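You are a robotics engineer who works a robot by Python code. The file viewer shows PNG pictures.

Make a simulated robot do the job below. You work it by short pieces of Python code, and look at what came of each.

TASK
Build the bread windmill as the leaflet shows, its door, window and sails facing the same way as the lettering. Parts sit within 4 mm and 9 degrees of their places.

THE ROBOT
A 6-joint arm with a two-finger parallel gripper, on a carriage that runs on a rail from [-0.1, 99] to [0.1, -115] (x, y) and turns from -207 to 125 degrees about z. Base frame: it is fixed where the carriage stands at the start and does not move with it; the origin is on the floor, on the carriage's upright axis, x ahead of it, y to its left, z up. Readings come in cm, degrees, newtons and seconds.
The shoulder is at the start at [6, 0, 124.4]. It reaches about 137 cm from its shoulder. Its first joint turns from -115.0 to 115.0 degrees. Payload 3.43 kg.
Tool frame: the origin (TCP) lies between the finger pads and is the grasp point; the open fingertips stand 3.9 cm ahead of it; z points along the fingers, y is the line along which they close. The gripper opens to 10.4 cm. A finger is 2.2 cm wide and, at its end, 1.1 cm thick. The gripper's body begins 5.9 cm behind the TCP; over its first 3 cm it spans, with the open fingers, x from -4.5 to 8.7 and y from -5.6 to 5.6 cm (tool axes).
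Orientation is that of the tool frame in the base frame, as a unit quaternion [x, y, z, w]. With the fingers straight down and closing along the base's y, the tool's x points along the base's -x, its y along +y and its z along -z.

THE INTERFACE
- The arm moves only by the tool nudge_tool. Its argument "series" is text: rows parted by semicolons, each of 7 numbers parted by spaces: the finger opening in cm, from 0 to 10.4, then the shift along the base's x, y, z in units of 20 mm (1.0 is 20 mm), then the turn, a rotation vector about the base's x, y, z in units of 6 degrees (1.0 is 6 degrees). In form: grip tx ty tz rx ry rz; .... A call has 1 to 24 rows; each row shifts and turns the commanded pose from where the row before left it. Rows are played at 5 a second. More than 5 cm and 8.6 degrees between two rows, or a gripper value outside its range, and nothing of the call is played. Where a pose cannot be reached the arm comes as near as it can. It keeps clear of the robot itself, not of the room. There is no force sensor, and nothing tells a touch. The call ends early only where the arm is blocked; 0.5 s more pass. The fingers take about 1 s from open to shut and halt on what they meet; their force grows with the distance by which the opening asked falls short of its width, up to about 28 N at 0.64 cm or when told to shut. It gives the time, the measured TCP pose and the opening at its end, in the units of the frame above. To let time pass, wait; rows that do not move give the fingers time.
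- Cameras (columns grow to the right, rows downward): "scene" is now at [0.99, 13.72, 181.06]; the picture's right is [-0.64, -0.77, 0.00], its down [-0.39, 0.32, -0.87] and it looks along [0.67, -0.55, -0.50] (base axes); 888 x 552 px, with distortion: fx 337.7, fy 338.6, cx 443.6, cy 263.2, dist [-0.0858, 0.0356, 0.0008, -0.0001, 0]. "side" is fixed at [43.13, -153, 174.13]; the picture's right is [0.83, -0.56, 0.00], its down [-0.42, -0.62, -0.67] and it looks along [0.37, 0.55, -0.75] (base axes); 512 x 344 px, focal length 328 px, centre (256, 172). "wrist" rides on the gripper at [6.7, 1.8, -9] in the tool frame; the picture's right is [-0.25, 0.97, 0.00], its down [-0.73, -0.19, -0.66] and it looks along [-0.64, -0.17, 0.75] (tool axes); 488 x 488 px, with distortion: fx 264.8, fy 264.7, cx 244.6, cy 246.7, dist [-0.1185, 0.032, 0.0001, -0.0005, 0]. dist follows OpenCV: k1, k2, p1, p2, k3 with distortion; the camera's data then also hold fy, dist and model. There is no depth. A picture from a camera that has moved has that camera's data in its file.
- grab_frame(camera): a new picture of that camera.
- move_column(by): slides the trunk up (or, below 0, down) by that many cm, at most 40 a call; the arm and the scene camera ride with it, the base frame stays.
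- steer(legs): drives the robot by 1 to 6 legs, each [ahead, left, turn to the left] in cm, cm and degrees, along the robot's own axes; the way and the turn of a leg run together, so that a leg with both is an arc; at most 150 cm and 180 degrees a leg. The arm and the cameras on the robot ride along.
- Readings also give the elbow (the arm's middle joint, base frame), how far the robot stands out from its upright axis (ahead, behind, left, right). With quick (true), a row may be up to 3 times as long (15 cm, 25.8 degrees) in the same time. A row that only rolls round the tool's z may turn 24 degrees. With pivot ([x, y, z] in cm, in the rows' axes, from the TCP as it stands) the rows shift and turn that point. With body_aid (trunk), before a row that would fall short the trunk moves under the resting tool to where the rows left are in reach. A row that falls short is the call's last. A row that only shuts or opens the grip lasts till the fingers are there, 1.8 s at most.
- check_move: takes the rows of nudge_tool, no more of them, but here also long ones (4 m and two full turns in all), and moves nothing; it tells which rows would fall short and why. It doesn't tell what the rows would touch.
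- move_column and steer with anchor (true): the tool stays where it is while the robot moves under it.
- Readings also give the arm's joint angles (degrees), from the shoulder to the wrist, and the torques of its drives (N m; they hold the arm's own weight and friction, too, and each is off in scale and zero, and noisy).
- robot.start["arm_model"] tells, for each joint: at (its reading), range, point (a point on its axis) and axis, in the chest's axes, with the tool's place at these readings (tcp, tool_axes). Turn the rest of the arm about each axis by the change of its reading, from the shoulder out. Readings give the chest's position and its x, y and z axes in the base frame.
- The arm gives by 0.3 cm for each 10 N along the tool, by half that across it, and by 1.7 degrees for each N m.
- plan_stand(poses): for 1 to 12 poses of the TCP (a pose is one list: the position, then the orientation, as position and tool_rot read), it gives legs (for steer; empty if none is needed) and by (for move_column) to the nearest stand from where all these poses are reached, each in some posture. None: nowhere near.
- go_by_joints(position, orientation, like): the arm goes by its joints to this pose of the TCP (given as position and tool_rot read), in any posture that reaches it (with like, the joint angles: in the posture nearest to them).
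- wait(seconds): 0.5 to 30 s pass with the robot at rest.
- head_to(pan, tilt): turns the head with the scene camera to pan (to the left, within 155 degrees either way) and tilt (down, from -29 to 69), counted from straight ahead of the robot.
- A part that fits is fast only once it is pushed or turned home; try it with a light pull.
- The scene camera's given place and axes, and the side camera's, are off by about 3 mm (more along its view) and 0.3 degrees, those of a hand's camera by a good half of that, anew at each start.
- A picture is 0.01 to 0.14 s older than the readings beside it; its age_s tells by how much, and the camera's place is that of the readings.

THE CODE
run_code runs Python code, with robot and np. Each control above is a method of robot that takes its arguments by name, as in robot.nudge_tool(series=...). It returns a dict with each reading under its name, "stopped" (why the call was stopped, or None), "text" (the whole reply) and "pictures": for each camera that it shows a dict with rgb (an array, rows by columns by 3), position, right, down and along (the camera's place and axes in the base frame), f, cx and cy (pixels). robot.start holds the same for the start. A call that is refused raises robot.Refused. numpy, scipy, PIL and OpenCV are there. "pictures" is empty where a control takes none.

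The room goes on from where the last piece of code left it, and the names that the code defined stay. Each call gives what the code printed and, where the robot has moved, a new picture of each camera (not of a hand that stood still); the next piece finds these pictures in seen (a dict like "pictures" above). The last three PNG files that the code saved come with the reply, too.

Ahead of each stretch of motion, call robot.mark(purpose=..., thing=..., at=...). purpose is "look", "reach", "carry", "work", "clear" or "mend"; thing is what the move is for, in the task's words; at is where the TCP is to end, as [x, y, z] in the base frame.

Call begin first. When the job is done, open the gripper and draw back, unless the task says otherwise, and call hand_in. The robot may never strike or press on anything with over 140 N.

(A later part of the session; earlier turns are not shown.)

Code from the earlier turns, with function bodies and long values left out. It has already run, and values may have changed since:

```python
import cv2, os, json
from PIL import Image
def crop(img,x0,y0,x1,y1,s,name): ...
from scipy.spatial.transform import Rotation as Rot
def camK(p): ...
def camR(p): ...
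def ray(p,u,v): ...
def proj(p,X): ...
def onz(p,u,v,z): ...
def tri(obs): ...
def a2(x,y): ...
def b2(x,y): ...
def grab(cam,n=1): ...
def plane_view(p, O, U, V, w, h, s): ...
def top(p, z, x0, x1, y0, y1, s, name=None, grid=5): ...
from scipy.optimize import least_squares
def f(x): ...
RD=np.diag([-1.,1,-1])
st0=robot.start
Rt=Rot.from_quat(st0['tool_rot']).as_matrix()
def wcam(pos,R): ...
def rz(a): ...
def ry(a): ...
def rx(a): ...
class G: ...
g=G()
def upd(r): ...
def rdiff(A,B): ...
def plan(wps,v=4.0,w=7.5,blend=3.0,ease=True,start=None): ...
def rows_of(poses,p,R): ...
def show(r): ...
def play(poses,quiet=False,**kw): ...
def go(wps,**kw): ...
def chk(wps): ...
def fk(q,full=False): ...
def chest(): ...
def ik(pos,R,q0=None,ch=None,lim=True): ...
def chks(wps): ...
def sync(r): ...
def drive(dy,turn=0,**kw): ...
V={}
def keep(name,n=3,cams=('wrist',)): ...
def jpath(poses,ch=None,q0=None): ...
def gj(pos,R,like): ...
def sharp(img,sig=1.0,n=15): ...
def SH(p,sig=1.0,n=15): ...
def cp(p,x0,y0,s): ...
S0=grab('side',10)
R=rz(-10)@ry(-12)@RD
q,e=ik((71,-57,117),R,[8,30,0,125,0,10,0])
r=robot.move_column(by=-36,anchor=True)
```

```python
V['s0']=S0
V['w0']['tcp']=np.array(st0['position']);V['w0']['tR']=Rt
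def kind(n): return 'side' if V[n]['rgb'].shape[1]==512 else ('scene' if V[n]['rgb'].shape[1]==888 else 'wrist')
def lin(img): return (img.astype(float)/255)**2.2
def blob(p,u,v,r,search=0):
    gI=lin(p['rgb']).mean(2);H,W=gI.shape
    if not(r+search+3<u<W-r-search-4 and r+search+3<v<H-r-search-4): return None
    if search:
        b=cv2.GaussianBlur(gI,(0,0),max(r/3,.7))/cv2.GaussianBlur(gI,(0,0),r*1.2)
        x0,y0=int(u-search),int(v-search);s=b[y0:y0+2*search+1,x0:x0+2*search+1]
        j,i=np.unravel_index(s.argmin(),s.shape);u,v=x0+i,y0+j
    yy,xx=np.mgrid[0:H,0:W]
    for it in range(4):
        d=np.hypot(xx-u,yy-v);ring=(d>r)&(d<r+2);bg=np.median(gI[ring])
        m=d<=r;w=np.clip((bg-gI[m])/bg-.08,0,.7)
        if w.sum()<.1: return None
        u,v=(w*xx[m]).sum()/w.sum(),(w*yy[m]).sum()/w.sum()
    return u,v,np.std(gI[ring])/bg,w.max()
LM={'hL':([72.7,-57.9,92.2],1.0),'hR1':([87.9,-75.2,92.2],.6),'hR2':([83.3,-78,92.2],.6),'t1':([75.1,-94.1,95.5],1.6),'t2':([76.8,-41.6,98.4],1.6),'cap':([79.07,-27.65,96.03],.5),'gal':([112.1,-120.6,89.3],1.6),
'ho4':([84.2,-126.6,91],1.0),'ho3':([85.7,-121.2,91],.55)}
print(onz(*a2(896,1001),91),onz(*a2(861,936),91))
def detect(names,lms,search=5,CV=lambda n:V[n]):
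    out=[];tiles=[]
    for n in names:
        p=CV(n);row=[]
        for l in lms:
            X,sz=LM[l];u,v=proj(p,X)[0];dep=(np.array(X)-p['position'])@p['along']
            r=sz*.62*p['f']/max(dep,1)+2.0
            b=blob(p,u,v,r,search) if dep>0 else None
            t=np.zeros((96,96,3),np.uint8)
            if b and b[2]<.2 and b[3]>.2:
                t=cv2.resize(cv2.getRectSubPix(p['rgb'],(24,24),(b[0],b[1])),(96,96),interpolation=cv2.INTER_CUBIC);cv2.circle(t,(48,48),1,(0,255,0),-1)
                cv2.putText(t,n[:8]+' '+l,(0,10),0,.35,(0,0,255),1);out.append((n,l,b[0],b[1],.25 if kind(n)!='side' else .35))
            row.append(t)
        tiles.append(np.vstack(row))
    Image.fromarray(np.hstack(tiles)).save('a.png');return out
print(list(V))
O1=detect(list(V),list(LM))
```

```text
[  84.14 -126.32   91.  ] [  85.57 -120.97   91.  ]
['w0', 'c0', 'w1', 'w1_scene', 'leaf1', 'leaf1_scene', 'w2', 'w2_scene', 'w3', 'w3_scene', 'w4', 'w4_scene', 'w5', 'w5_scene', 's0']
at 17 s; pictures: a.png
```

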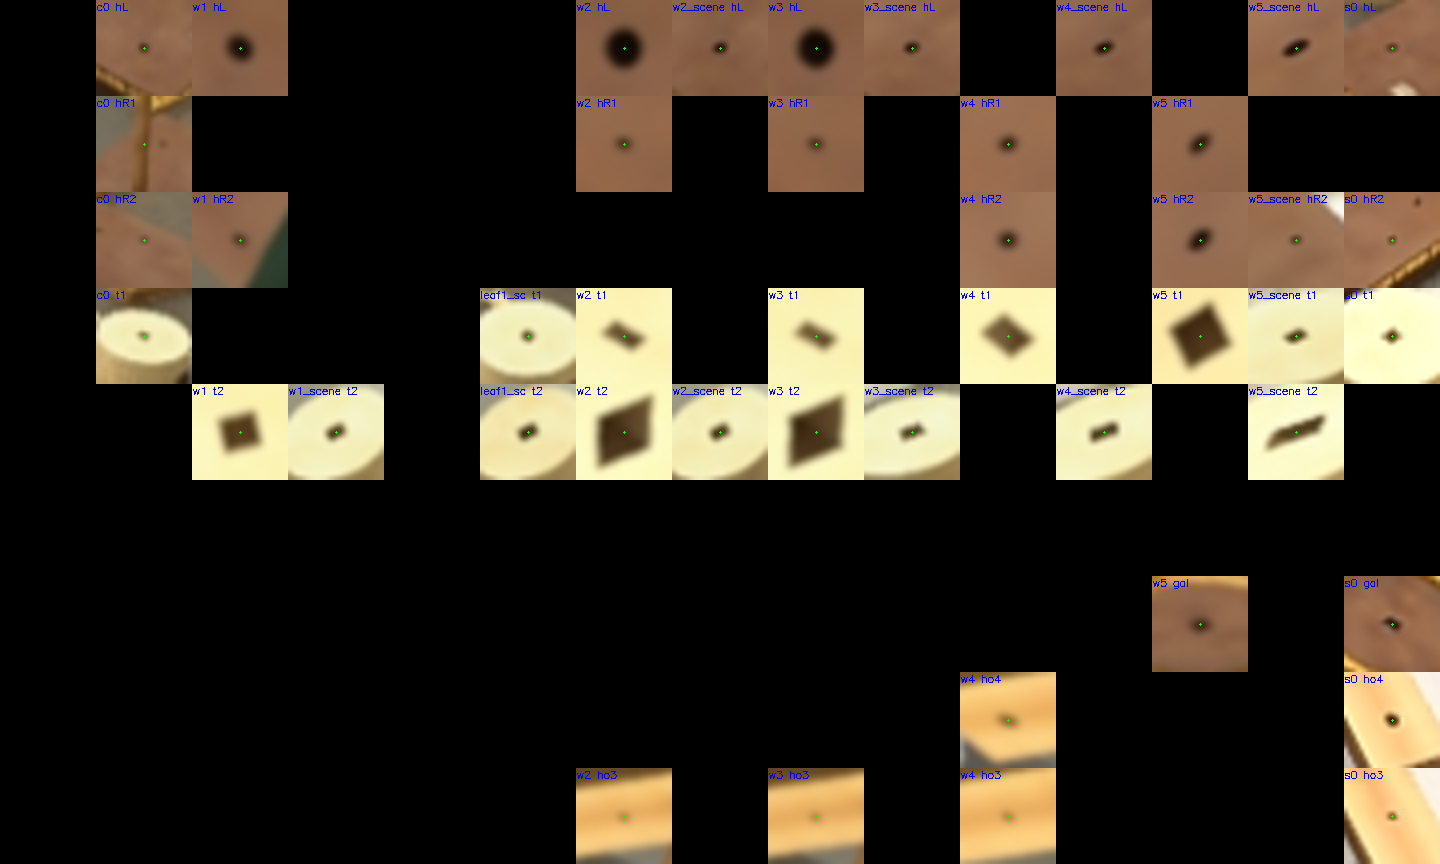

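```python
OBS=[o for o in O1 if not(o[0]=='c0' and o[1]=='hR1')]
def man(n,x0,y0,s,d,sig=.5):
    for l,(x,y) in d.items(): OBS.append((n,l,x0+(x+.5)/s-.5,y0+(y+.5)/s-.5,sig))
man('w3',60,20,4,{'bFR':(10,530),'bRL':(1058,503),'bRR':(462,848),'ptop':(558,1066)})
man('w4',0,0,3,{'bFR':(514,262),'bRR':(812,591),'bRL':(1396,283)})
man('w5',0,0,3,{'bRR':(1231,441),'gal':(669,806)})
man('w1',230,90,6,{'cap':(917,432)});man('leaf1_scene',210,375,10,{'cap':(400,477)});man('s0',100,0,4,{'cap':(245,315),'ptop':(417,343)})
man('c0',290,190,4,{'ptop':(715,320),'gal':(843,252)})
man('leaf1_scene',400,260,10,{'gal':(366,198),'ho3':(739,407),'ho4':(843,377)})
LM.update({'bFR':([71,-83,92],0),'bRL':([88,-50,92],0),'bRR':([93,-79,92],0),'ptop':([81.9,-66,112.5],0)})
def corr(p,x):
    q=dict(p);M=camR(p);q['position']=np.array(p['position'])+M.T@x[:3]
    q['right'],q['down'],q['along']=Rot.from_rotvec(np.radians(x[3:6])).as_matrix()@M;return q
CAL={k:np.zeros(6) for k in('wrist','scene','side')};VN={}
def BA():
    vs=sorted({o[0] for o in OBS});ls=sorted({o[1] for o in OBS});ks=['wrist','scene','side']
    def un(x):
        return {k:x[6*i:6*i+6] for i,k in enumerate(ks)},{n:x[18+6*i:24+6*i] for i,n in enumerate(vs)},{l:x[18+6*len(vs)+3*i:][:3] for i,l in enumerate(ls)}
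    by={n:[o for o in OBS if o[0]==n] for n in vs}
    def f(x):
        c,vn,L=un(x);res=[]
        for n in vs:
            q=corr(V[n],c[kind(n)]+vn[n]);o=by[n]
            res.append(((proj(q,[L[a[1]] for a in o])-np.array([a[2:4] for a in o]))/np.array([a[4] for a in o])[:,None]).ravel())
        res+=[c['wrist']/np.r_[[.12]*3,[.15]*3],c['scene']/np.r_[[.25]*3,[.25]*3],c['side']/np.r_[[.25]*3,[.25]*3]]
        for n in vs: res.append(vn[n]/(np.r_[[.06]*3,[.12]*3] if kind(n)!='side' else 1e-3))
        for l in ls: res.append((L[l]-LM[l][0])/5)
        return np.concatenate(res)
    x0=np.r_[np.concatenate([CAL[k] for k in ks]),np.concatenate([VN.get(n,np.zeros(6)) for n in vs]),np.concatenate([LM[l][0] for l in ls])]
    r=least_squares(f,x0,loss='soft_l1',f_scale=2.5,x_scale='jac');c,vn,L=un(r.x)
    sd=un(np.sqrt(np.diag(np.linalg.inv(r.jac.T@r.jac))))
    CAL.update(c);VN.update(vn)
    for k in ks: print(k,c[k],'+-',sd[0][k])
    for l in ls: LM[l]=(L[l].copy(),LM[l][1]);print(l,L[l],'+-',sd[2][l])
    for o in OBS:
        e=proj(CV(o[0]),L[o[1]])[0]-o[2:4]
        if np.abs(e).max()>2.5*o[4]: print('  big',o[:2],e)
    return vn
def CV(n): return corr(V[n],CAL[kind(n)]+VN.get(n,np.zeros(6)))
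vn=BA()
for n in vn: print(n,vn[n])
```

```text
wrist [ 0.07  0.04 -0.12  0.04 -0.01 -0.1 ] +- [0.11 0.11 0.12 0.13 0.1  0.1 ]
scene [ 0.11  0.2   0.31  0.2  -0.26  0.46] +- [0.17 0.21 0.17 0.12 0.1  0.14]
side [ 0.21  0.16 -0.03  0.13 -0.22 -0.15] +- [0.23 0.22 0.23 0.13 0.13 0.13]
bFR [ 71.07 -83.8   91.43] +- [0.16 0.18 0.25]
bRL [ 86.78 -50.27  91.73] +- [0.21 0.17 0.25]
bRR [ 92.49 -79.49  91.62] +- [0.19 0.16 0.19]
cap [ 79.93 -27.08  94.99] +- [0.22 0.18 0.28]
gal [ 111.93 -121.14   88.8 ] +- [0.27 0.19 0.26]
hL [ 72.66 -58.03  91.7 ] +- [0.15 0.14 0.15]
hR1 [ 87.72 -75.46  91.71] +- [0.16 0.15 0.16]
hR2 [ 83.18 -78.38  91.72] +- [0.15 0.15 0.16]
ho3 [  85.88 -121.51   90.57] +- [0.18 0.18 0.21]
ho4 [  84.49 -126.85   90.58] +- [0.19 0.18 0.22]
ptop [ 81.92 -66.42 111.98] +- [0.19 0.17 0.16]
t1 [ 75.08 -94.47  95.18] +- [0.15 0.14 0.16]
t2 [ 77.36 -41.48  97.72] +- [0.15 0.14 0.16]
c0 [ 0.    0.    0.   -0.01 -0.01  0.03]
leaf1_scene [ 0.   -0.    0.01  0.02 -0.01 -0.  ]
s0 [ 0.  0. -0.  0. -0. -0.]
w1 [-0.02  0.    0.02 -0.02  0.04 -0.03]
w1_scene [ 0.   -0.    0.   -0.   -0.02  0.01]
w2 [ 0.03 -0.02 -0.01 -0.05 -0.03 -0.01]
w2_scene [ 0.    0.   -0.    0.01 -0.03  0.  ]
w3 [ 0.03 -0.01 -0.02 -0.06 -0.02  0.  ]
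w3_scene [-0.    0.   -0.    0.    0.01  0.02]
w4 [-0.02  0.04  0.    0.09  0.06 -0.07]
w4_scene [ 0.    0.   -0.   -0.    0.    0.02]
w5 [-0.    0.   -0.01  0.06 -0.05  0.05]
w5_scene [-0.01  0.01  0.01  0.03 -0.    0.01]
at 17 s; pictures: none, as the robot has not moved
```

```python
def TC():  # calibrated wrist camera in the tool frame
    return corr(wcam(np.zeros(3),np.eye(3)),CAL['wrist'])
def overlay(p,polys,x0,y0,x1,y1,s,name=None,sh=True,col=(255,0,0),dots=None):
    img=sharp(p['rgb'],1.0,10) if sh else p['rgb']
    c=cv2.resize(img[y0:y1,x0:x1],None,fx=s,fy=s,interpolation=cv2.INTER_CUBIC).copy()
    cols=[(255,0,0),(0,120,255),(0,255,0),(255,0,255),(0,255,255)]
    for i,P_ in enumerate(polys):
        uv=(proj(p,P_)-[x0,y0]+.5)*s-.5
        if np.abs(uv).max()>1e5: continue
        if len(uv)==1: cv2.circle(c,tuple(int(round(a)) for a in uv[0]),2,cols[i%5] if col is None else col,-1)
        else: cv2.polylines(c,[(uv*16).round().astype(np.int32)],False,cols[i%5] if col is None else col,1,cv2.LINE_AA,4)
    if name: Image.fromarray(c).save(name)
    return c
def seg(*P_,n=8):
    P_=np.array(P_,float);return np.vstack([np.linspace(P_[i],P_[i+1],n) for i in range(len(P_)-1)])
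def pads(w): return [seg([-1.1,s*w/2,-2],[-1.1,s*w/2,3.9],[1.1,s*w/2,3.9],[1.1,s*w/2,-2]) for s in(-1,1)]
q=TC();q['rgb']=V['w3']['rgb']
a=overlay(q,pads(10.38),80,170,190,330,7);b=overlay(q,pads(10.38),320,130,430,290,7)
Image.fromarray(np.hstack([a,b])).save('a.png')
t1=LM['t1'][0]
ims=[top(SH(CV(n)),t1[2],t1[0]-7,t1[0]+7,t1[1]-7,t1[1]+7,50,None,0) for n in('w5','w4')]
for im in ims: cv2.circle(im,(350,350),260,(255,0,0),1)
Image.fromarray(np.hstack(ims)).save('b.png')
overlay(dict(V['s0'],rgb=grab('side',4)['rgb']),[],150,40,270,180,8,'c.png',sh=False);
```

```text
at 17 s; pictures: a.png, b.png, c.png
```

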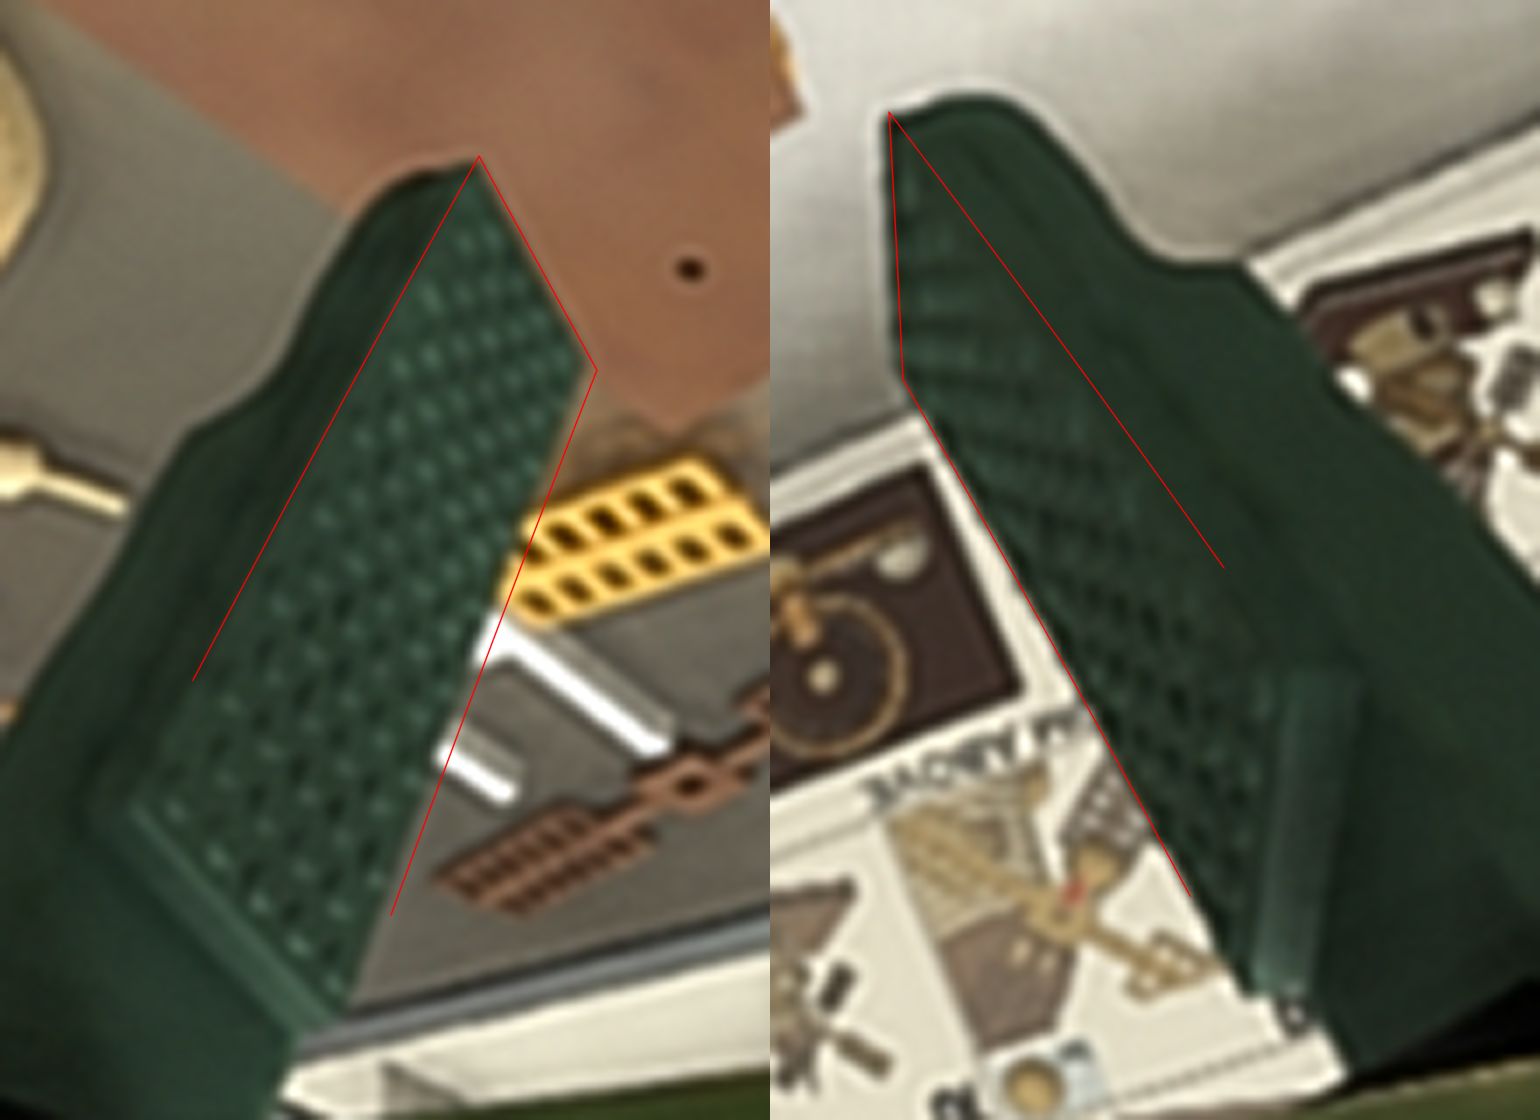

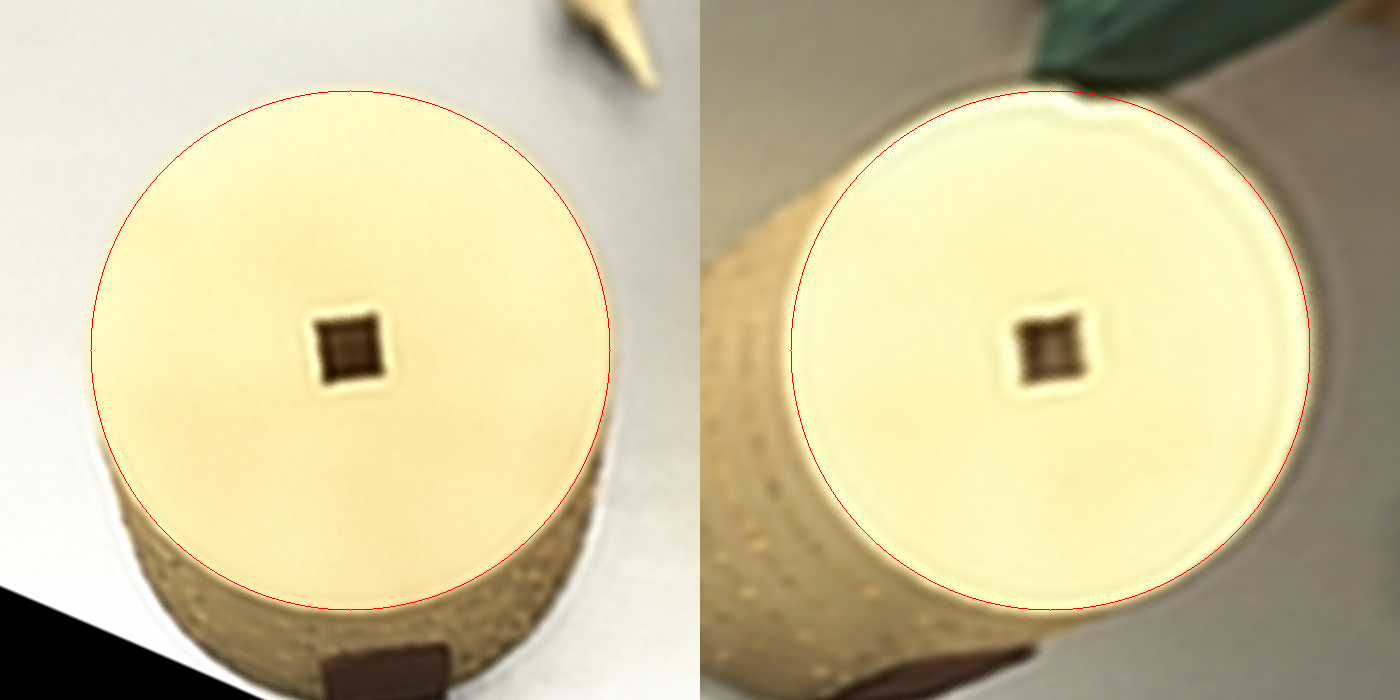

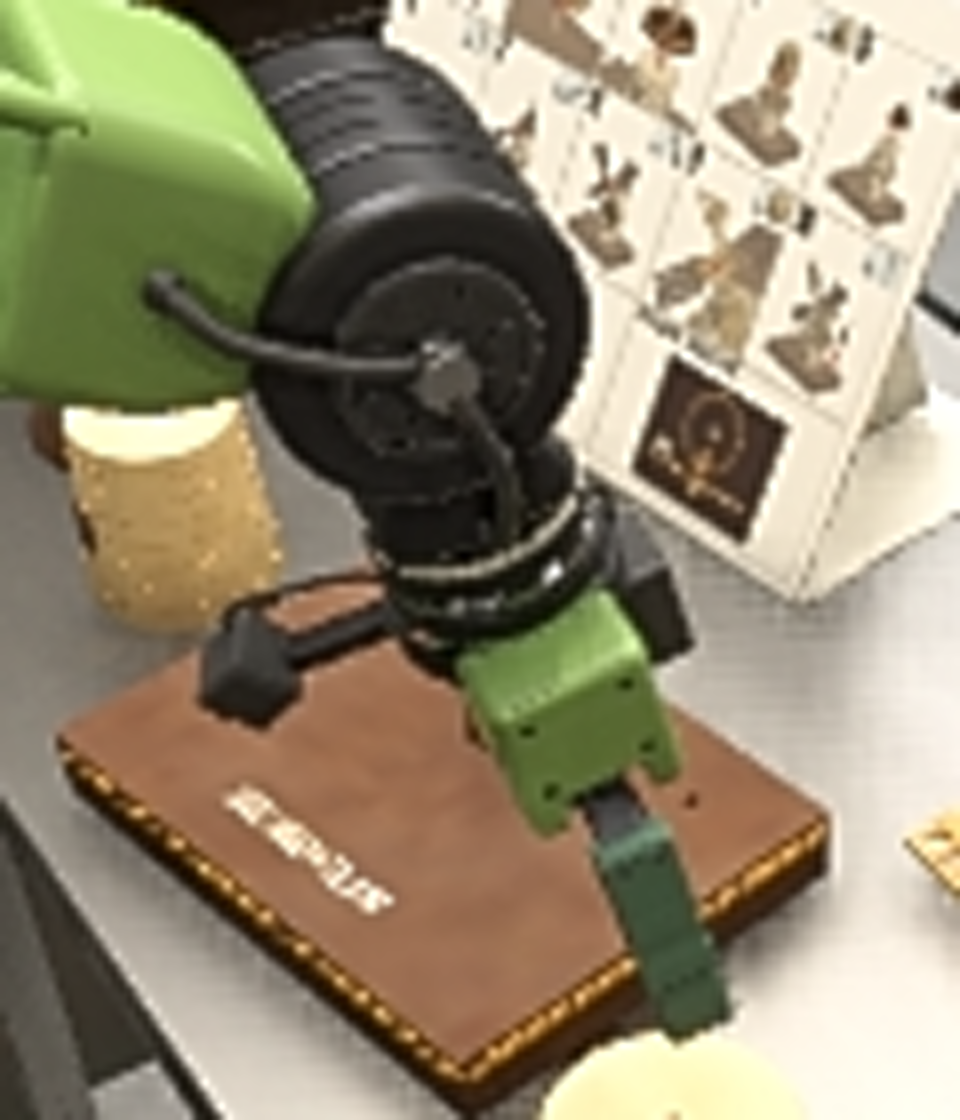

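```python
V['tool']=dict(wcam(np.zeros(3),np.eye(3)),rgb=V['w3']['rgb'])
FT=[([1.1,-5.19,3.9],80+478.5/7-.5,170+160.5/7-.5),([-1.1,-5.19,3.9],80+588.5/7-.5,170+366.5/7-.5),([1.1,5.19,3.9],320+116.5/7-.5,130+117.5/7-.5),([-1.1,5.19,3.9],320+125.5/7-.5,130+380.5/7-.5)]
import inspect
def BA(verbose=True):
    vs=sorted({o[0] for o in OBS});ls=sorted({o[1] for o in OBS});ks=['wrist','scene','side']
    def un(x):
        return {k:x[6*i:6*i+6] for i,k in enumerate(ks)},{n:x[18+6*i:24+6*i] for i,n in enumerate(vs)},{l:x[18+6*len(vs)+3*i:][:3] for i,l in enumerate(ls)}
    by={n:[o for o in OBS if o[0]==n] for n in vs}
    def f(x):
        c,vn,L=un(x);res=[]
        for n in vs:
            q=corr(V[n],c[kind(n)]+vn[n]);o=by[n]
            res.append(((proj(q,[L[a[1]] for a in o])-np.array([a[2:4] for a in o]))/np.array([a[4] for a in o])[:,None]).ravel())
        res.append(((proj(corr(V['tool'],c['wrist']),[a[0] for a in FT])-np.array([a[1:] for a in FT]))/.8).ravel())
        res+=[c['wrist']/np.r_[[.12]*3,[.15]*3],c['scene']/np.r_[[.25]*3,[.25]*3],c['side']/np.r_[[.25]*3,[.25]*3]]
        for n in vs: res.append(vn[n]/(np.r_[[.06]*3,[.12]*3] if kind(n)!='side' else 1e-3))
        for l in ls: res.append((L[l]-LM[l][0])/5)
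        return np.concatenate(res)
    x0=np.r_[np.concatenate([CAL[k] for k in ks]),np.concatenate([VN.get(n,np.zeros(6)) for n in vs]),np.concatenate([LM[l][0] for l in ls])]
    r=least_squares(f,x0,loss='soft_l1',f_scale=2.5,x_scale='jac');c,vn,L=un(r.x)
    sd=un(np.sqrt(np.diag(np.linalg.inv(r.jac.T@r.jac))))
    CAL.update(c);VN.update(vn)
    for k in ks: print(k,c[k],'+-',sd[0][k])
    for l in ls:
        LM[l]=(L[l].copy(),LM[l][1])
        if verbose: print(l,L[l],'+-',sd[2][l])
    for o in OBS:
        e=proj(CV(o[0]),L[o[1]])[0]-o[2:4]
        if np.abs(e).max()>2.5*o[4]: print('  big',o[:2],e)
BA()
def cover(uv,x0,y0,w,h,sig):
    # soft coverage of a convex polygon, blurred
    S=4;yy,xx=np.mgrid[0:h*S,0:w*S];X=x0+(xx+.5)/S-.5;Y=y0+(yy+.5)/S-.5
    uv=cv2.convexHull(uv.astype(np.float32))[:,0].astype(float) if False else uv
    c=uv.mean(0);d=np.full(X.shape,1e9)
    for a,b in zip(uv,np.roll(uv,-1,0)):
        n=np.array([b[1]-a[1],a[0]-b[0]]);n/=np.linalg.norm(n)+1e-12
        if n@(c-a)<0:n=-n
        d=np.minimum(d,n[0]*(X-a[0])+n[1]*(Y-a[1]))
    m=np.clip(d*S+.5,0,1).astype(np.float64)
    return cv2.GaussianBlur(m,(0,0),max(abs(sig),.3)*S).reshape(h,S,w,S).mean((1,3))
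def fit_poly(p,fn,x0,marg=4,gam=1.0):
    uv=proj(p,fn(x0));a=np.floor(uv.min(0)).astype(int)-marg;b=np.ceil(uv.max(0)).astype(int)+marg+1
    I=(p['rgb'][a[1]:b[1],a[0]:b[0]].astype(float)/255)**gam;h,w=I.shape[:2]
    m0=cover(uv,a[0],a[1],w,h,marg/2.)>.03
    def f(x):
        m=cover(proj(p,fn(x[:-1])),a[0],a[1],w,h,x[-1])[m0]
        A=np.c_[m,np.ones_like(m)];co=np.linalg.lstsq(A,I[m0],rcond=None)[0]
        return (A@co-I[m0]).ravel()
    r=least_squares(f,np.r_[x0,1.0],diff_step=None,x_scale='jac');return r.x,float(np.sqrt(np.mean(r.fun**2)))
def sq(c,yaw,s,R=np.eye(3)): return np.array(c)+(np.array([[1,1,0],[1,-1,0],[-1,-1,0],[-1,1,0]])*s/2)@(R@rz(yaw)).T
for l,ns in(('t1',('w5','w4')),('t2',('w1','w2','w3'))):
    X=LM[l][0]
    for n in ns:
        for gam in(1,2.2): print(l,n,gam,*fit_poly(CV(n),lambda x:sq([x[0],x[1],X[2]],x[2],x[3]),[X[0],X[1],5,1.3],gam=gam))
loc={'hL':(-7.5,10),'hR1':(4,-10),'hR2':(-1,-12)}
r=least_squares(lambda x:np.concatenate([x[:2]+rz(x[2])[:2,:2]@np.array(v)-LM[k][0][:2] for k,v in loc.items()]),[82,-66,11.]);print(r.x,r.fun)
POST=r.x[:2].copy();BY=r.x[2];ZB=np.mean([LM[k][0][2] for k in loc]);print(ZB)
def box(c,yaw,s,z0,z1):
    a=sq([c[0],c[1],z0],yaw,s);b=sq([c[0],c[1],z1],yaw,s)
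    return [seg(*a,a[0]),seg(*b,b[0])]+[seg(a[i],b[i]) for i in range(4)]
overlay(CV('w3'),box(POST,BY,1.2,ZB,111.7),170,145,240,305,8,'a.png');
```

```text
wrist [ 0.11  0.03 -0.14  0.04 -0.02 -0.08] +- [0.04 0.04 0.06 0.12 0.1  0.09]
scene [ 0.1   0.21  0.29  0.21 -0.24  0.47] +- [0.16 0.21 0.15 0.11 0.1  0.13]
side [ 0.2   0.15 -0.03  0.12 -0.22 -0.14] +- [0.23 0.22 0.23 0.12 0.12 0.13]
bFR [ 71.07 -83.76  91.43] +- [0.1  0.14 0.23]
bRL [ 86.76 -50.23  91.74] +- [0.17 0.11 0.22]
bRR [ 92.49 -79.45  91.62] +- [0.14 0.1  0.15]
cap [ 79.91 -27.04  94.99] +- [0.18 0.14 0.25]
gal [ 111.95 -121.1    88.8 ] +- [0.22 0.15 0.21]
hL [ 72.65 -57.98  91.7 ] +- [0.08 0.06 0.11]
hR1 [ 87.72 -75.42  91.71] +- [0.1  0.08 0.11]
hR2 [ 83.18 -78.34  91.72] +- [0.09 0.08 0.11]
ho3 [  85.89 -121.48   90.56] +- [0.13 0.14 0.16]
ho4 [  84.5  -126.81   90.57] +- [0.14 0.15 0.17]
ptop [ 81.91 -66.38 111.99] +- [0.15 0.11 0.12]
t1 [ 75.08 -94.43  95.18] +- [0.08 0.07 0.11]
t2 [ 77.35 -41.44  97.72] +- [0.09 0.07 0.12]
t1 w5 1 [ 75.09 -94.44   7.24   1.22   0.89] 0.016843714974980172
t1 w5 2.2 [ 75.09 -94.44   7.36   1.31   0.83] 0.016067249715087436
t1 w4 1 [ 75.09 -94.44   8.1    1.22   0.84] 0.01727027551258897
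t1 w4 2.2 [ 75.09 -94.44   7.97   1.3    0.8 ] 0.015748676645032957
t2 w1 1 [ 77.35 -41.44   0.47   1.2    0.9 ] 0.011718493163844537
t2 w1 2.2 [ 77.35 -41.44   0.51   1.3    0.83] 0.01692054932852492
t2 w2 1 [ 77.36 -41.45  -0.09   1.23   0.9 ] 0.025571598255272998
t2 w2 2.2 [ 77.36 -41.45  -0.09   1.3    0.81] 0.022021959025871302
t2 w3 1 [ 77.36 -41.45  -0.45   1.22   0.9 ] 0.024011488802959936
t2 w3 2.2 [ 77.36 -41.44  -0.34   1.3    0.8 ] 0.020098177571737152
[ 81.9  -66.37  10.91] [-0.01  0.02  0.   -0.01  0.01 -0.  ]
91.71221005329973
at 17 s; pictures: a.png
```

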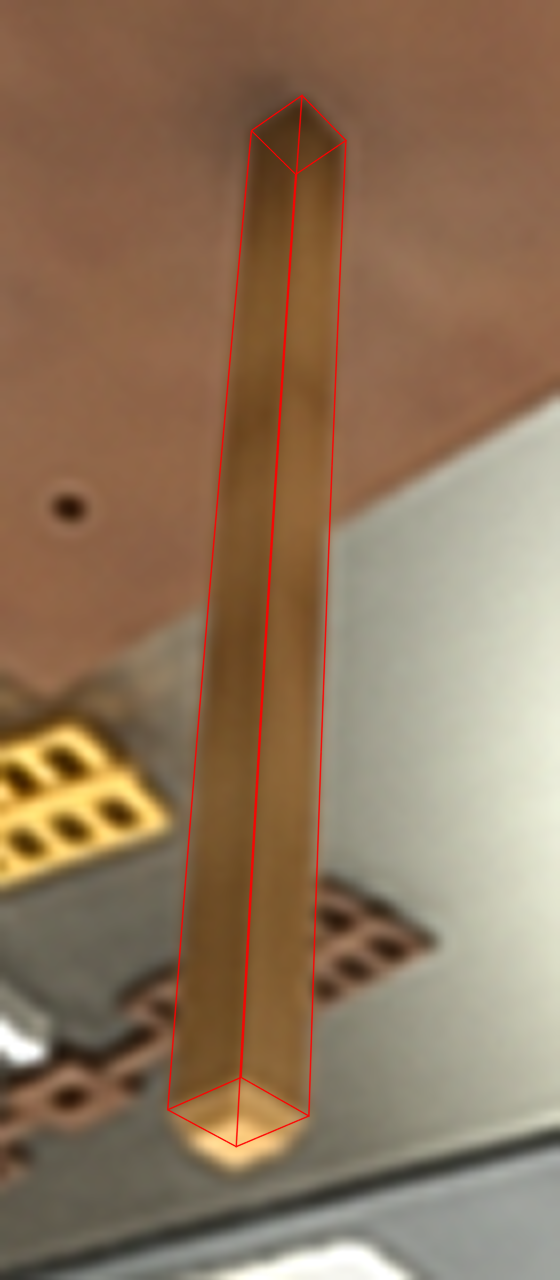

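```python
def fv(yaw): return np.array([np.cos(np.radians(yaw)),np.sin(np.radians(yaw)),0])
def lv(yaw): return fv(yaw+90)
UP=np.array([0,0,1.])
def ori(yaw,pit=0): return rz(yaw)@ry(-pit)@RD
T1=LM['t1'][0].copy();Y1=7.4
Rg=ori(Y1,18)
def tcp1(xc,h): return T1-xc*fv(Y1)-h*UP-Rg@np.array([-1.1,0,3.9])
print(tcp1(1.5,1.6))
wps=[(tcp1(3.6,-3),Rg),(tcp1(3.0,1.6),Rg,None,2.0)]
print(jpath(plan(wps))[-1]);print(chks(wps))
robot.mark(purpose='reach',thing='lower tower',at=tcp1(1.5,1.6).tolist())
go(wps)
keep('w6',4)
def circ(c,r,R=np.eye(3),n=64):
    a=np.linspace(0,2*np.pi,n+1);return np.array(c)+(np.c_[np.cos(a),np.sin(a),0*a]*r)@R.T
def loop(P_): return seg(*P_,P_[0])
overlay(CV('w6'),[circ(T1,5.2),circ(T1-8*UP,6),loop(sq(T1,Y1,1.3))],100,30,400,330,4,'a.png');
print(fit_poly(CV('w6'),lambda x:sq([x[0],x[1],T1[2]],x[2],x[3]),[T1[0],T1[1],7,1.3],gam=2.2))
```

```text
[ 71.36 -94.92  96.95]
[  8.26  19.43 124.93  15.53  18.97 -30.33   0.  ]
every row is in reach
t 18.6 pos [69.54, -95.52, 98.13] err [-0.33 -0.41  1.18] rot err [-2.82 -1.67 -0.67] grip 10.38 J [7.7, 18.2, 0.0, 125.5, 7.1, 17.0, -21.9] stopped None
(array([ 75.8 , -94.21,   9.51,   2.58,   3.09]), 0.00492327374344323)
at 19 s; pictures: scene, wrist, side, a.png
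```

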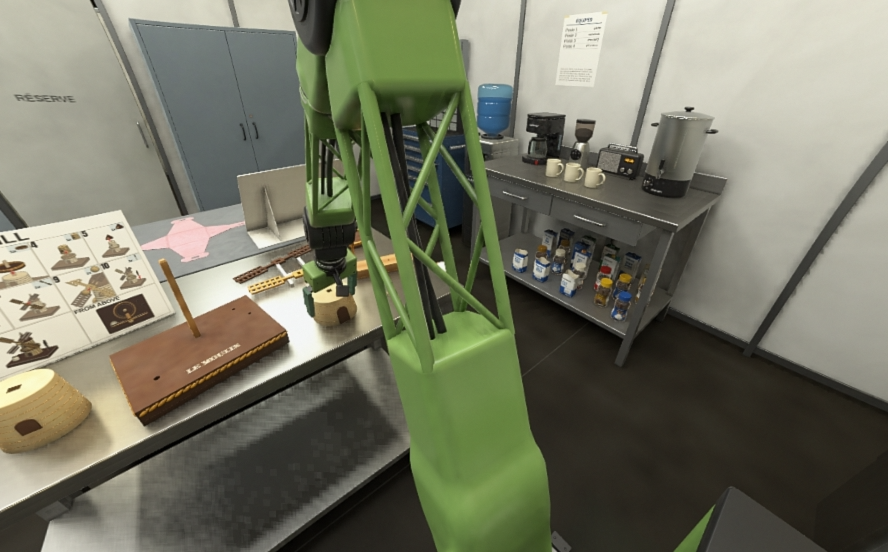

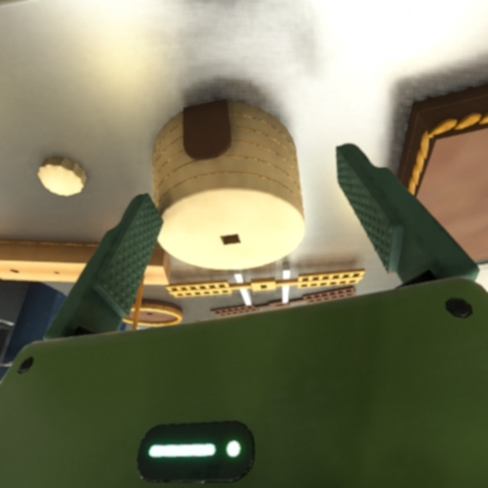

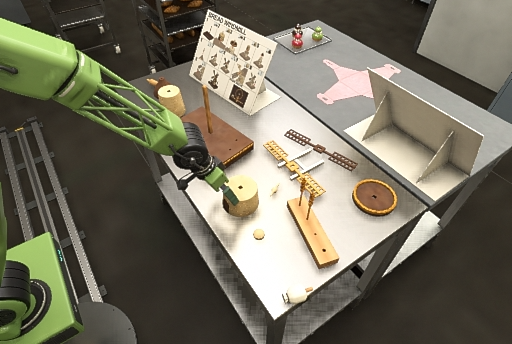

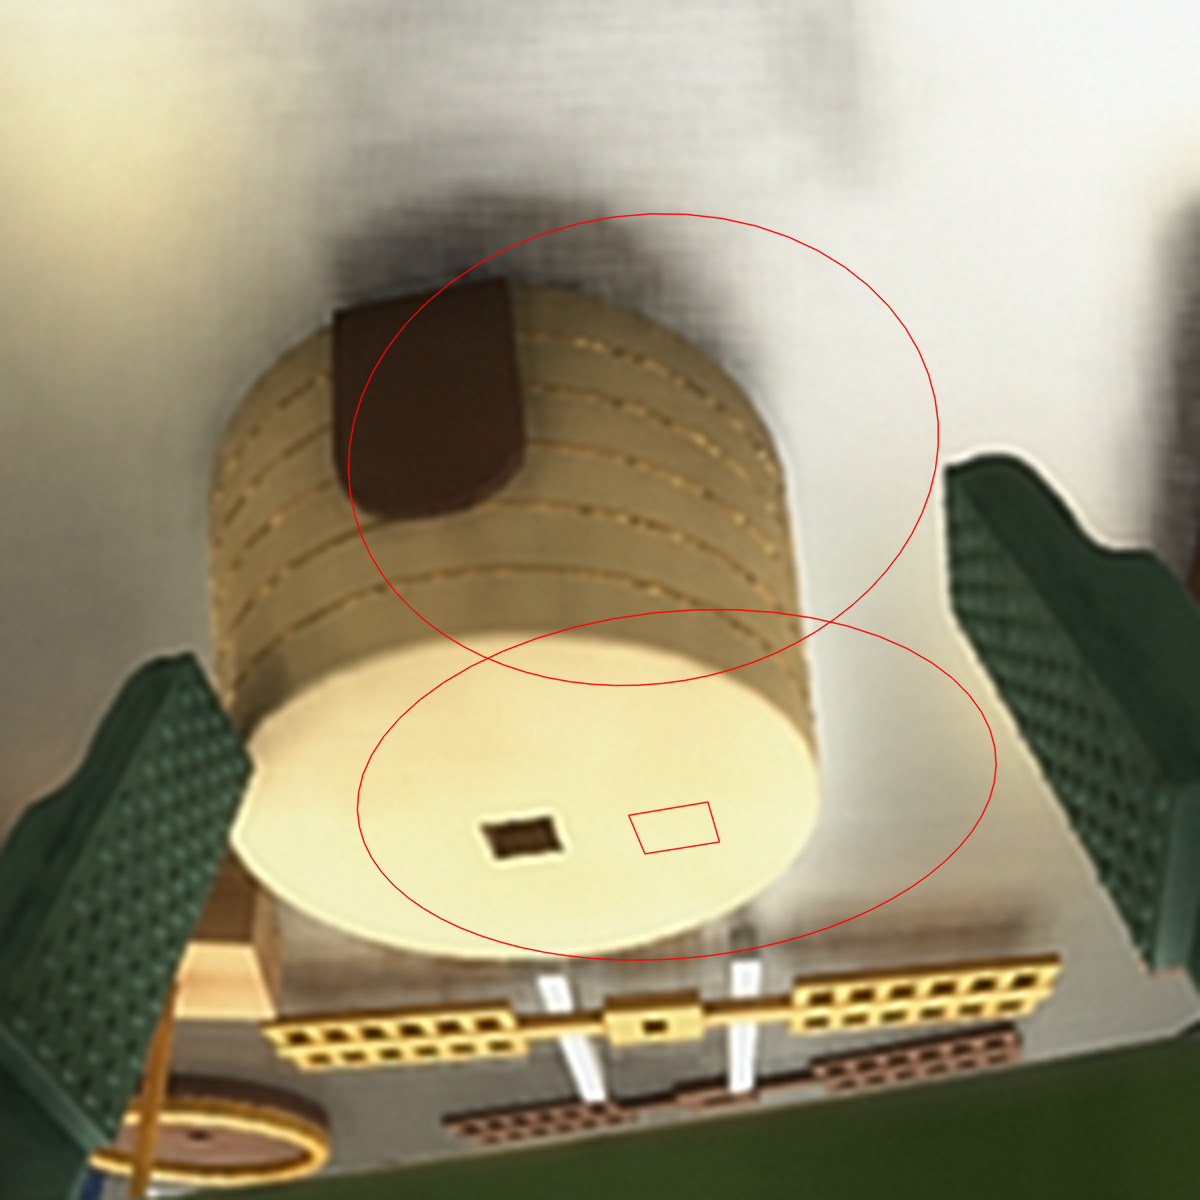

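```python
print(g.last['text'])
for s in(-1,1):
    for x in(-1.1,1.1): print(s,x,g.mpos+g.mR@np.array([x,s*5.19,3.9]))
c6=cp(CV('w6'),100,30,4)
h=onz(*c6(523,837),T1[2]);print(h)
print(fit_poly(CV('w6'),lambda x:sq([x[0],x[1],T1[2]],x[2],x[3]),[h[0],h[1],7,1.3],gam=2.2))
overlay(CV('w6'),[circ(h,5.2),circ(h-8*UP,6),loop(sq(h,Y1,1.3))],100,30,400,330,4,'a.png');
sd=corr(grab('side',4),CAL['side'])
overlay(sd,[circ(h,5.2),circ(h-8*UP,6)],170,140,290,245,10,'b.png',sh=False);
for p_,R_,_ in plan(wps,start=(V['w5']['tcp'],V['w5']['tR'],10.4)): print(p_,p_+R_@np.array([-1.1,5.19,3.9]),p_+R_@np.array([-1.1,-5.19,3.9]))
```

```text
time: 18.6
position: [69.54, -95.52, 98.13]
tool_rot: [-0.062, 0.984, -0.016, 0.169]
grip_width: 10.38
joint angles: [7.7, 18.2, 0.0, 125.5, 7.1, 17.0, -21.9]
joint torques: [-5.95, -23.44, -0.29, -3.14, 1.17, 2.15, -0.61]
elbow: [31.89, -90.72, 152.53]
joints allow a turn about the tool's z of: [200.0, -140.0]
trunk travel left (down, up): [-50.0, 49.0]
robot x, y, heading: [0.23, -87.11, -0.8]
stands out: [72.5, 31.1, 209.1, 51.2]
chest position: [0.04, -86.88, 88.53]
chest axes: [[0.9999, -0.0112, 0.0008], [0.0112, 0.9999, 0.0002], [-0.0008, -0.0002, 1.0]]
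head pan, tilt: [-39.4, 29.9]
-1 -1.1 [  72.48 -100.57   95.09]
-1 1.1 [  70.42 -100.85   94.36]
1 -1.1 [ 71.27 -90.27  94.55]
1 1.1 [ 69.21 -90.55  93.82]
[ 74.89 -96.96  95.18]
(array([ 74.92, -96.98,   2.46,   1.21,   0.86]), 0.017429570926622766)
[ 71.04 -98.12 115.21] [ 73.65 -93.23 111.65] [  72.23 -103.52  111.63]
[ 70.59 -97.37 111.72] [ 72.95 -92.32 108.22] [  72.23 -102.67  108.18]
[ 70.14 -96.62 108.23] [ 72.24 -91.42 104.78] [  72.22 -101.8   104.74]
[ 69.69 -95.87 104.75] [ 71.51 -90.54 101.34] [  72.21 -100.9   101.32]
[ 69.3  -95.18 101.4 ] [ 70.86 -89.75  98.03] [  72.2  -100.04   98.03]
[ 69.53 -95.16  99.62] [ 71.09 -89.72  96.25] [  72.43 -100.01   96.25]
[ 69.76 -95.13  97.84] [ 71.32 -89.69  94.47] [ 72.66 -99.98  94.47]
[ 69.87 -95.11  96.95] [ 71.44 -89.67  93.58] [ 72.77 -99.97  93.58]
at 19 s; pictures: a.png, b.png
```

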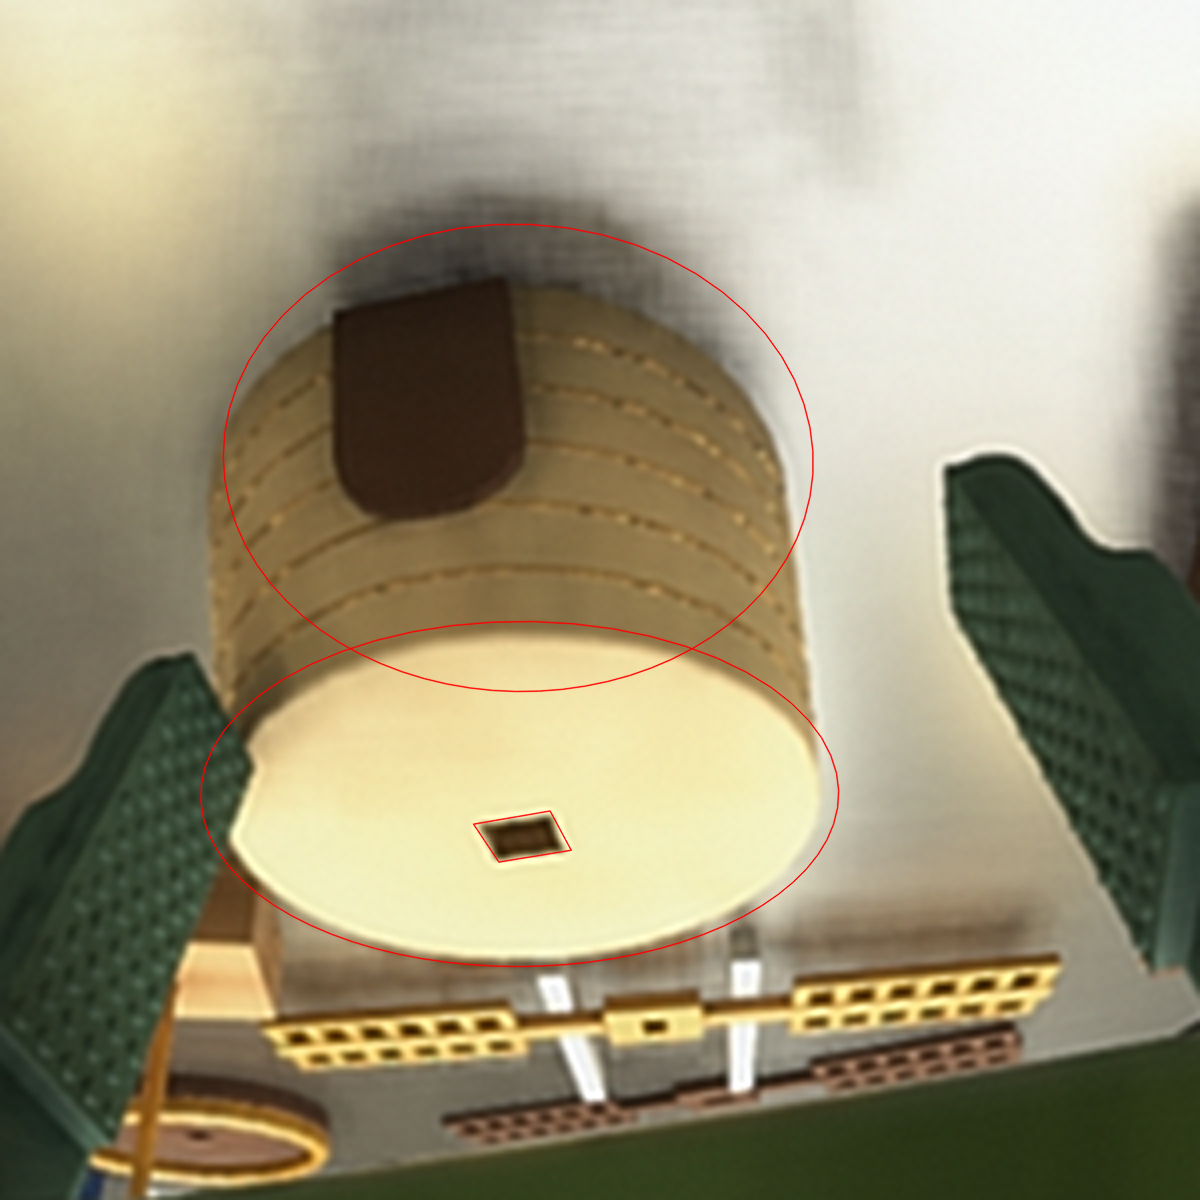

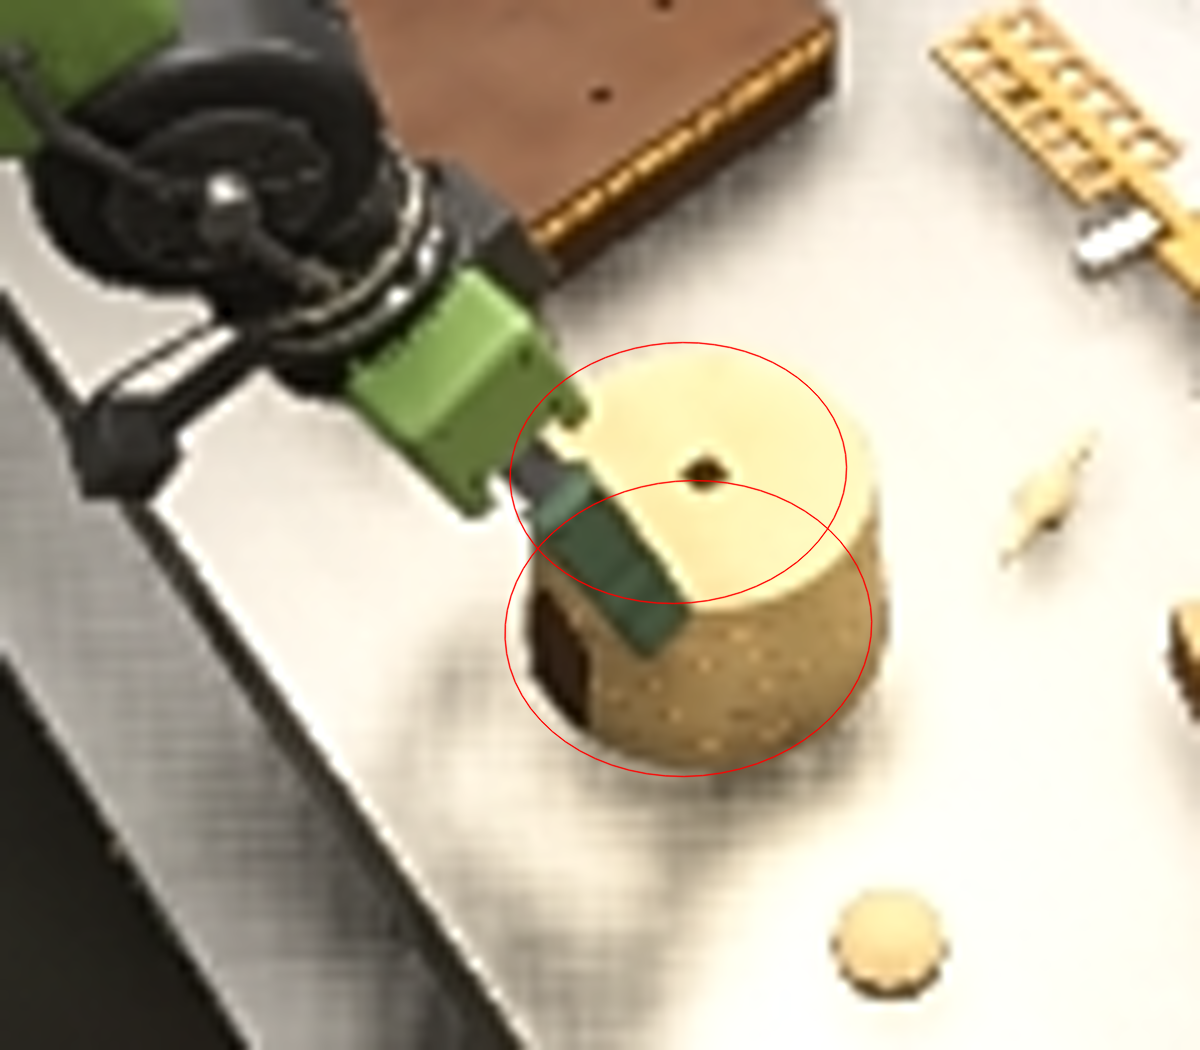

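```python
robot.mark(purpose='mend',thing='lower tower',at=(g.pos+[-.3,-.3,3.2]).tolist())
go([(g.pos+[-.3,-.3,3.2],None,None,1.0)])
print(g.last['joint torques'])
keep('w7',4,('wrist','side','scene'))
b=blob(V['w7'],*proj(CV('w7'),[75.7,-97.2,95.1])[0],13,8);b2=blob(V['w7_side'],240.4,187.2,4,2)
print(b,b2,tri([(CV('w7'),*b[:2]),(CV('w7_side'),*b2[:2])]))
h=onz(CV('w7'),*b[:2],T1[2]);print(h)
print(fit_poly(CV('w7'),lambda x:sq([x[0],x[1],T1[2]],x[2],x[3]),[h[0],h[1],3,1.3],gam=2.2))
overlay(CV('w7'),[circ(h,5.2),circ(h-7.5*UP,6),loop(sq(h,Y1,1.3))],100,30,400,330,4,'a.png');
```

```text
t 20.4 pos [69.45, -95.27, 100.37] err [-0.12  0.14  0.22] rot err [-0.01  0.13 -0.09] grip 10.38 J [8.7, 17.0, 0.0, 123.4, 13.1, 23.0, -28.0] stopped None
[1.02, -39.16, -0.4, -8.66, -0.35, -0.3, 0.18]
(np.float64(226.58033681050745), np.float64(223.21669706240854), np.float64(0.012527985252271128), np.float64(0.7)) (np.float64(239.98539175227015), np.float64(186.0940000278219), np.float64(0.01623191692636241), np.float64(0.7)) (array([ 75.78, -97.07,  94.88]), [0.05, 0.05])
[ 75.45 -96.99  95.18]
(array([ 75.47, -96.99,   0.12,   1.26,   0.89]), 0.020774051735358238)
at 20 s; pictures: scene, wrist, side, a.png
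```

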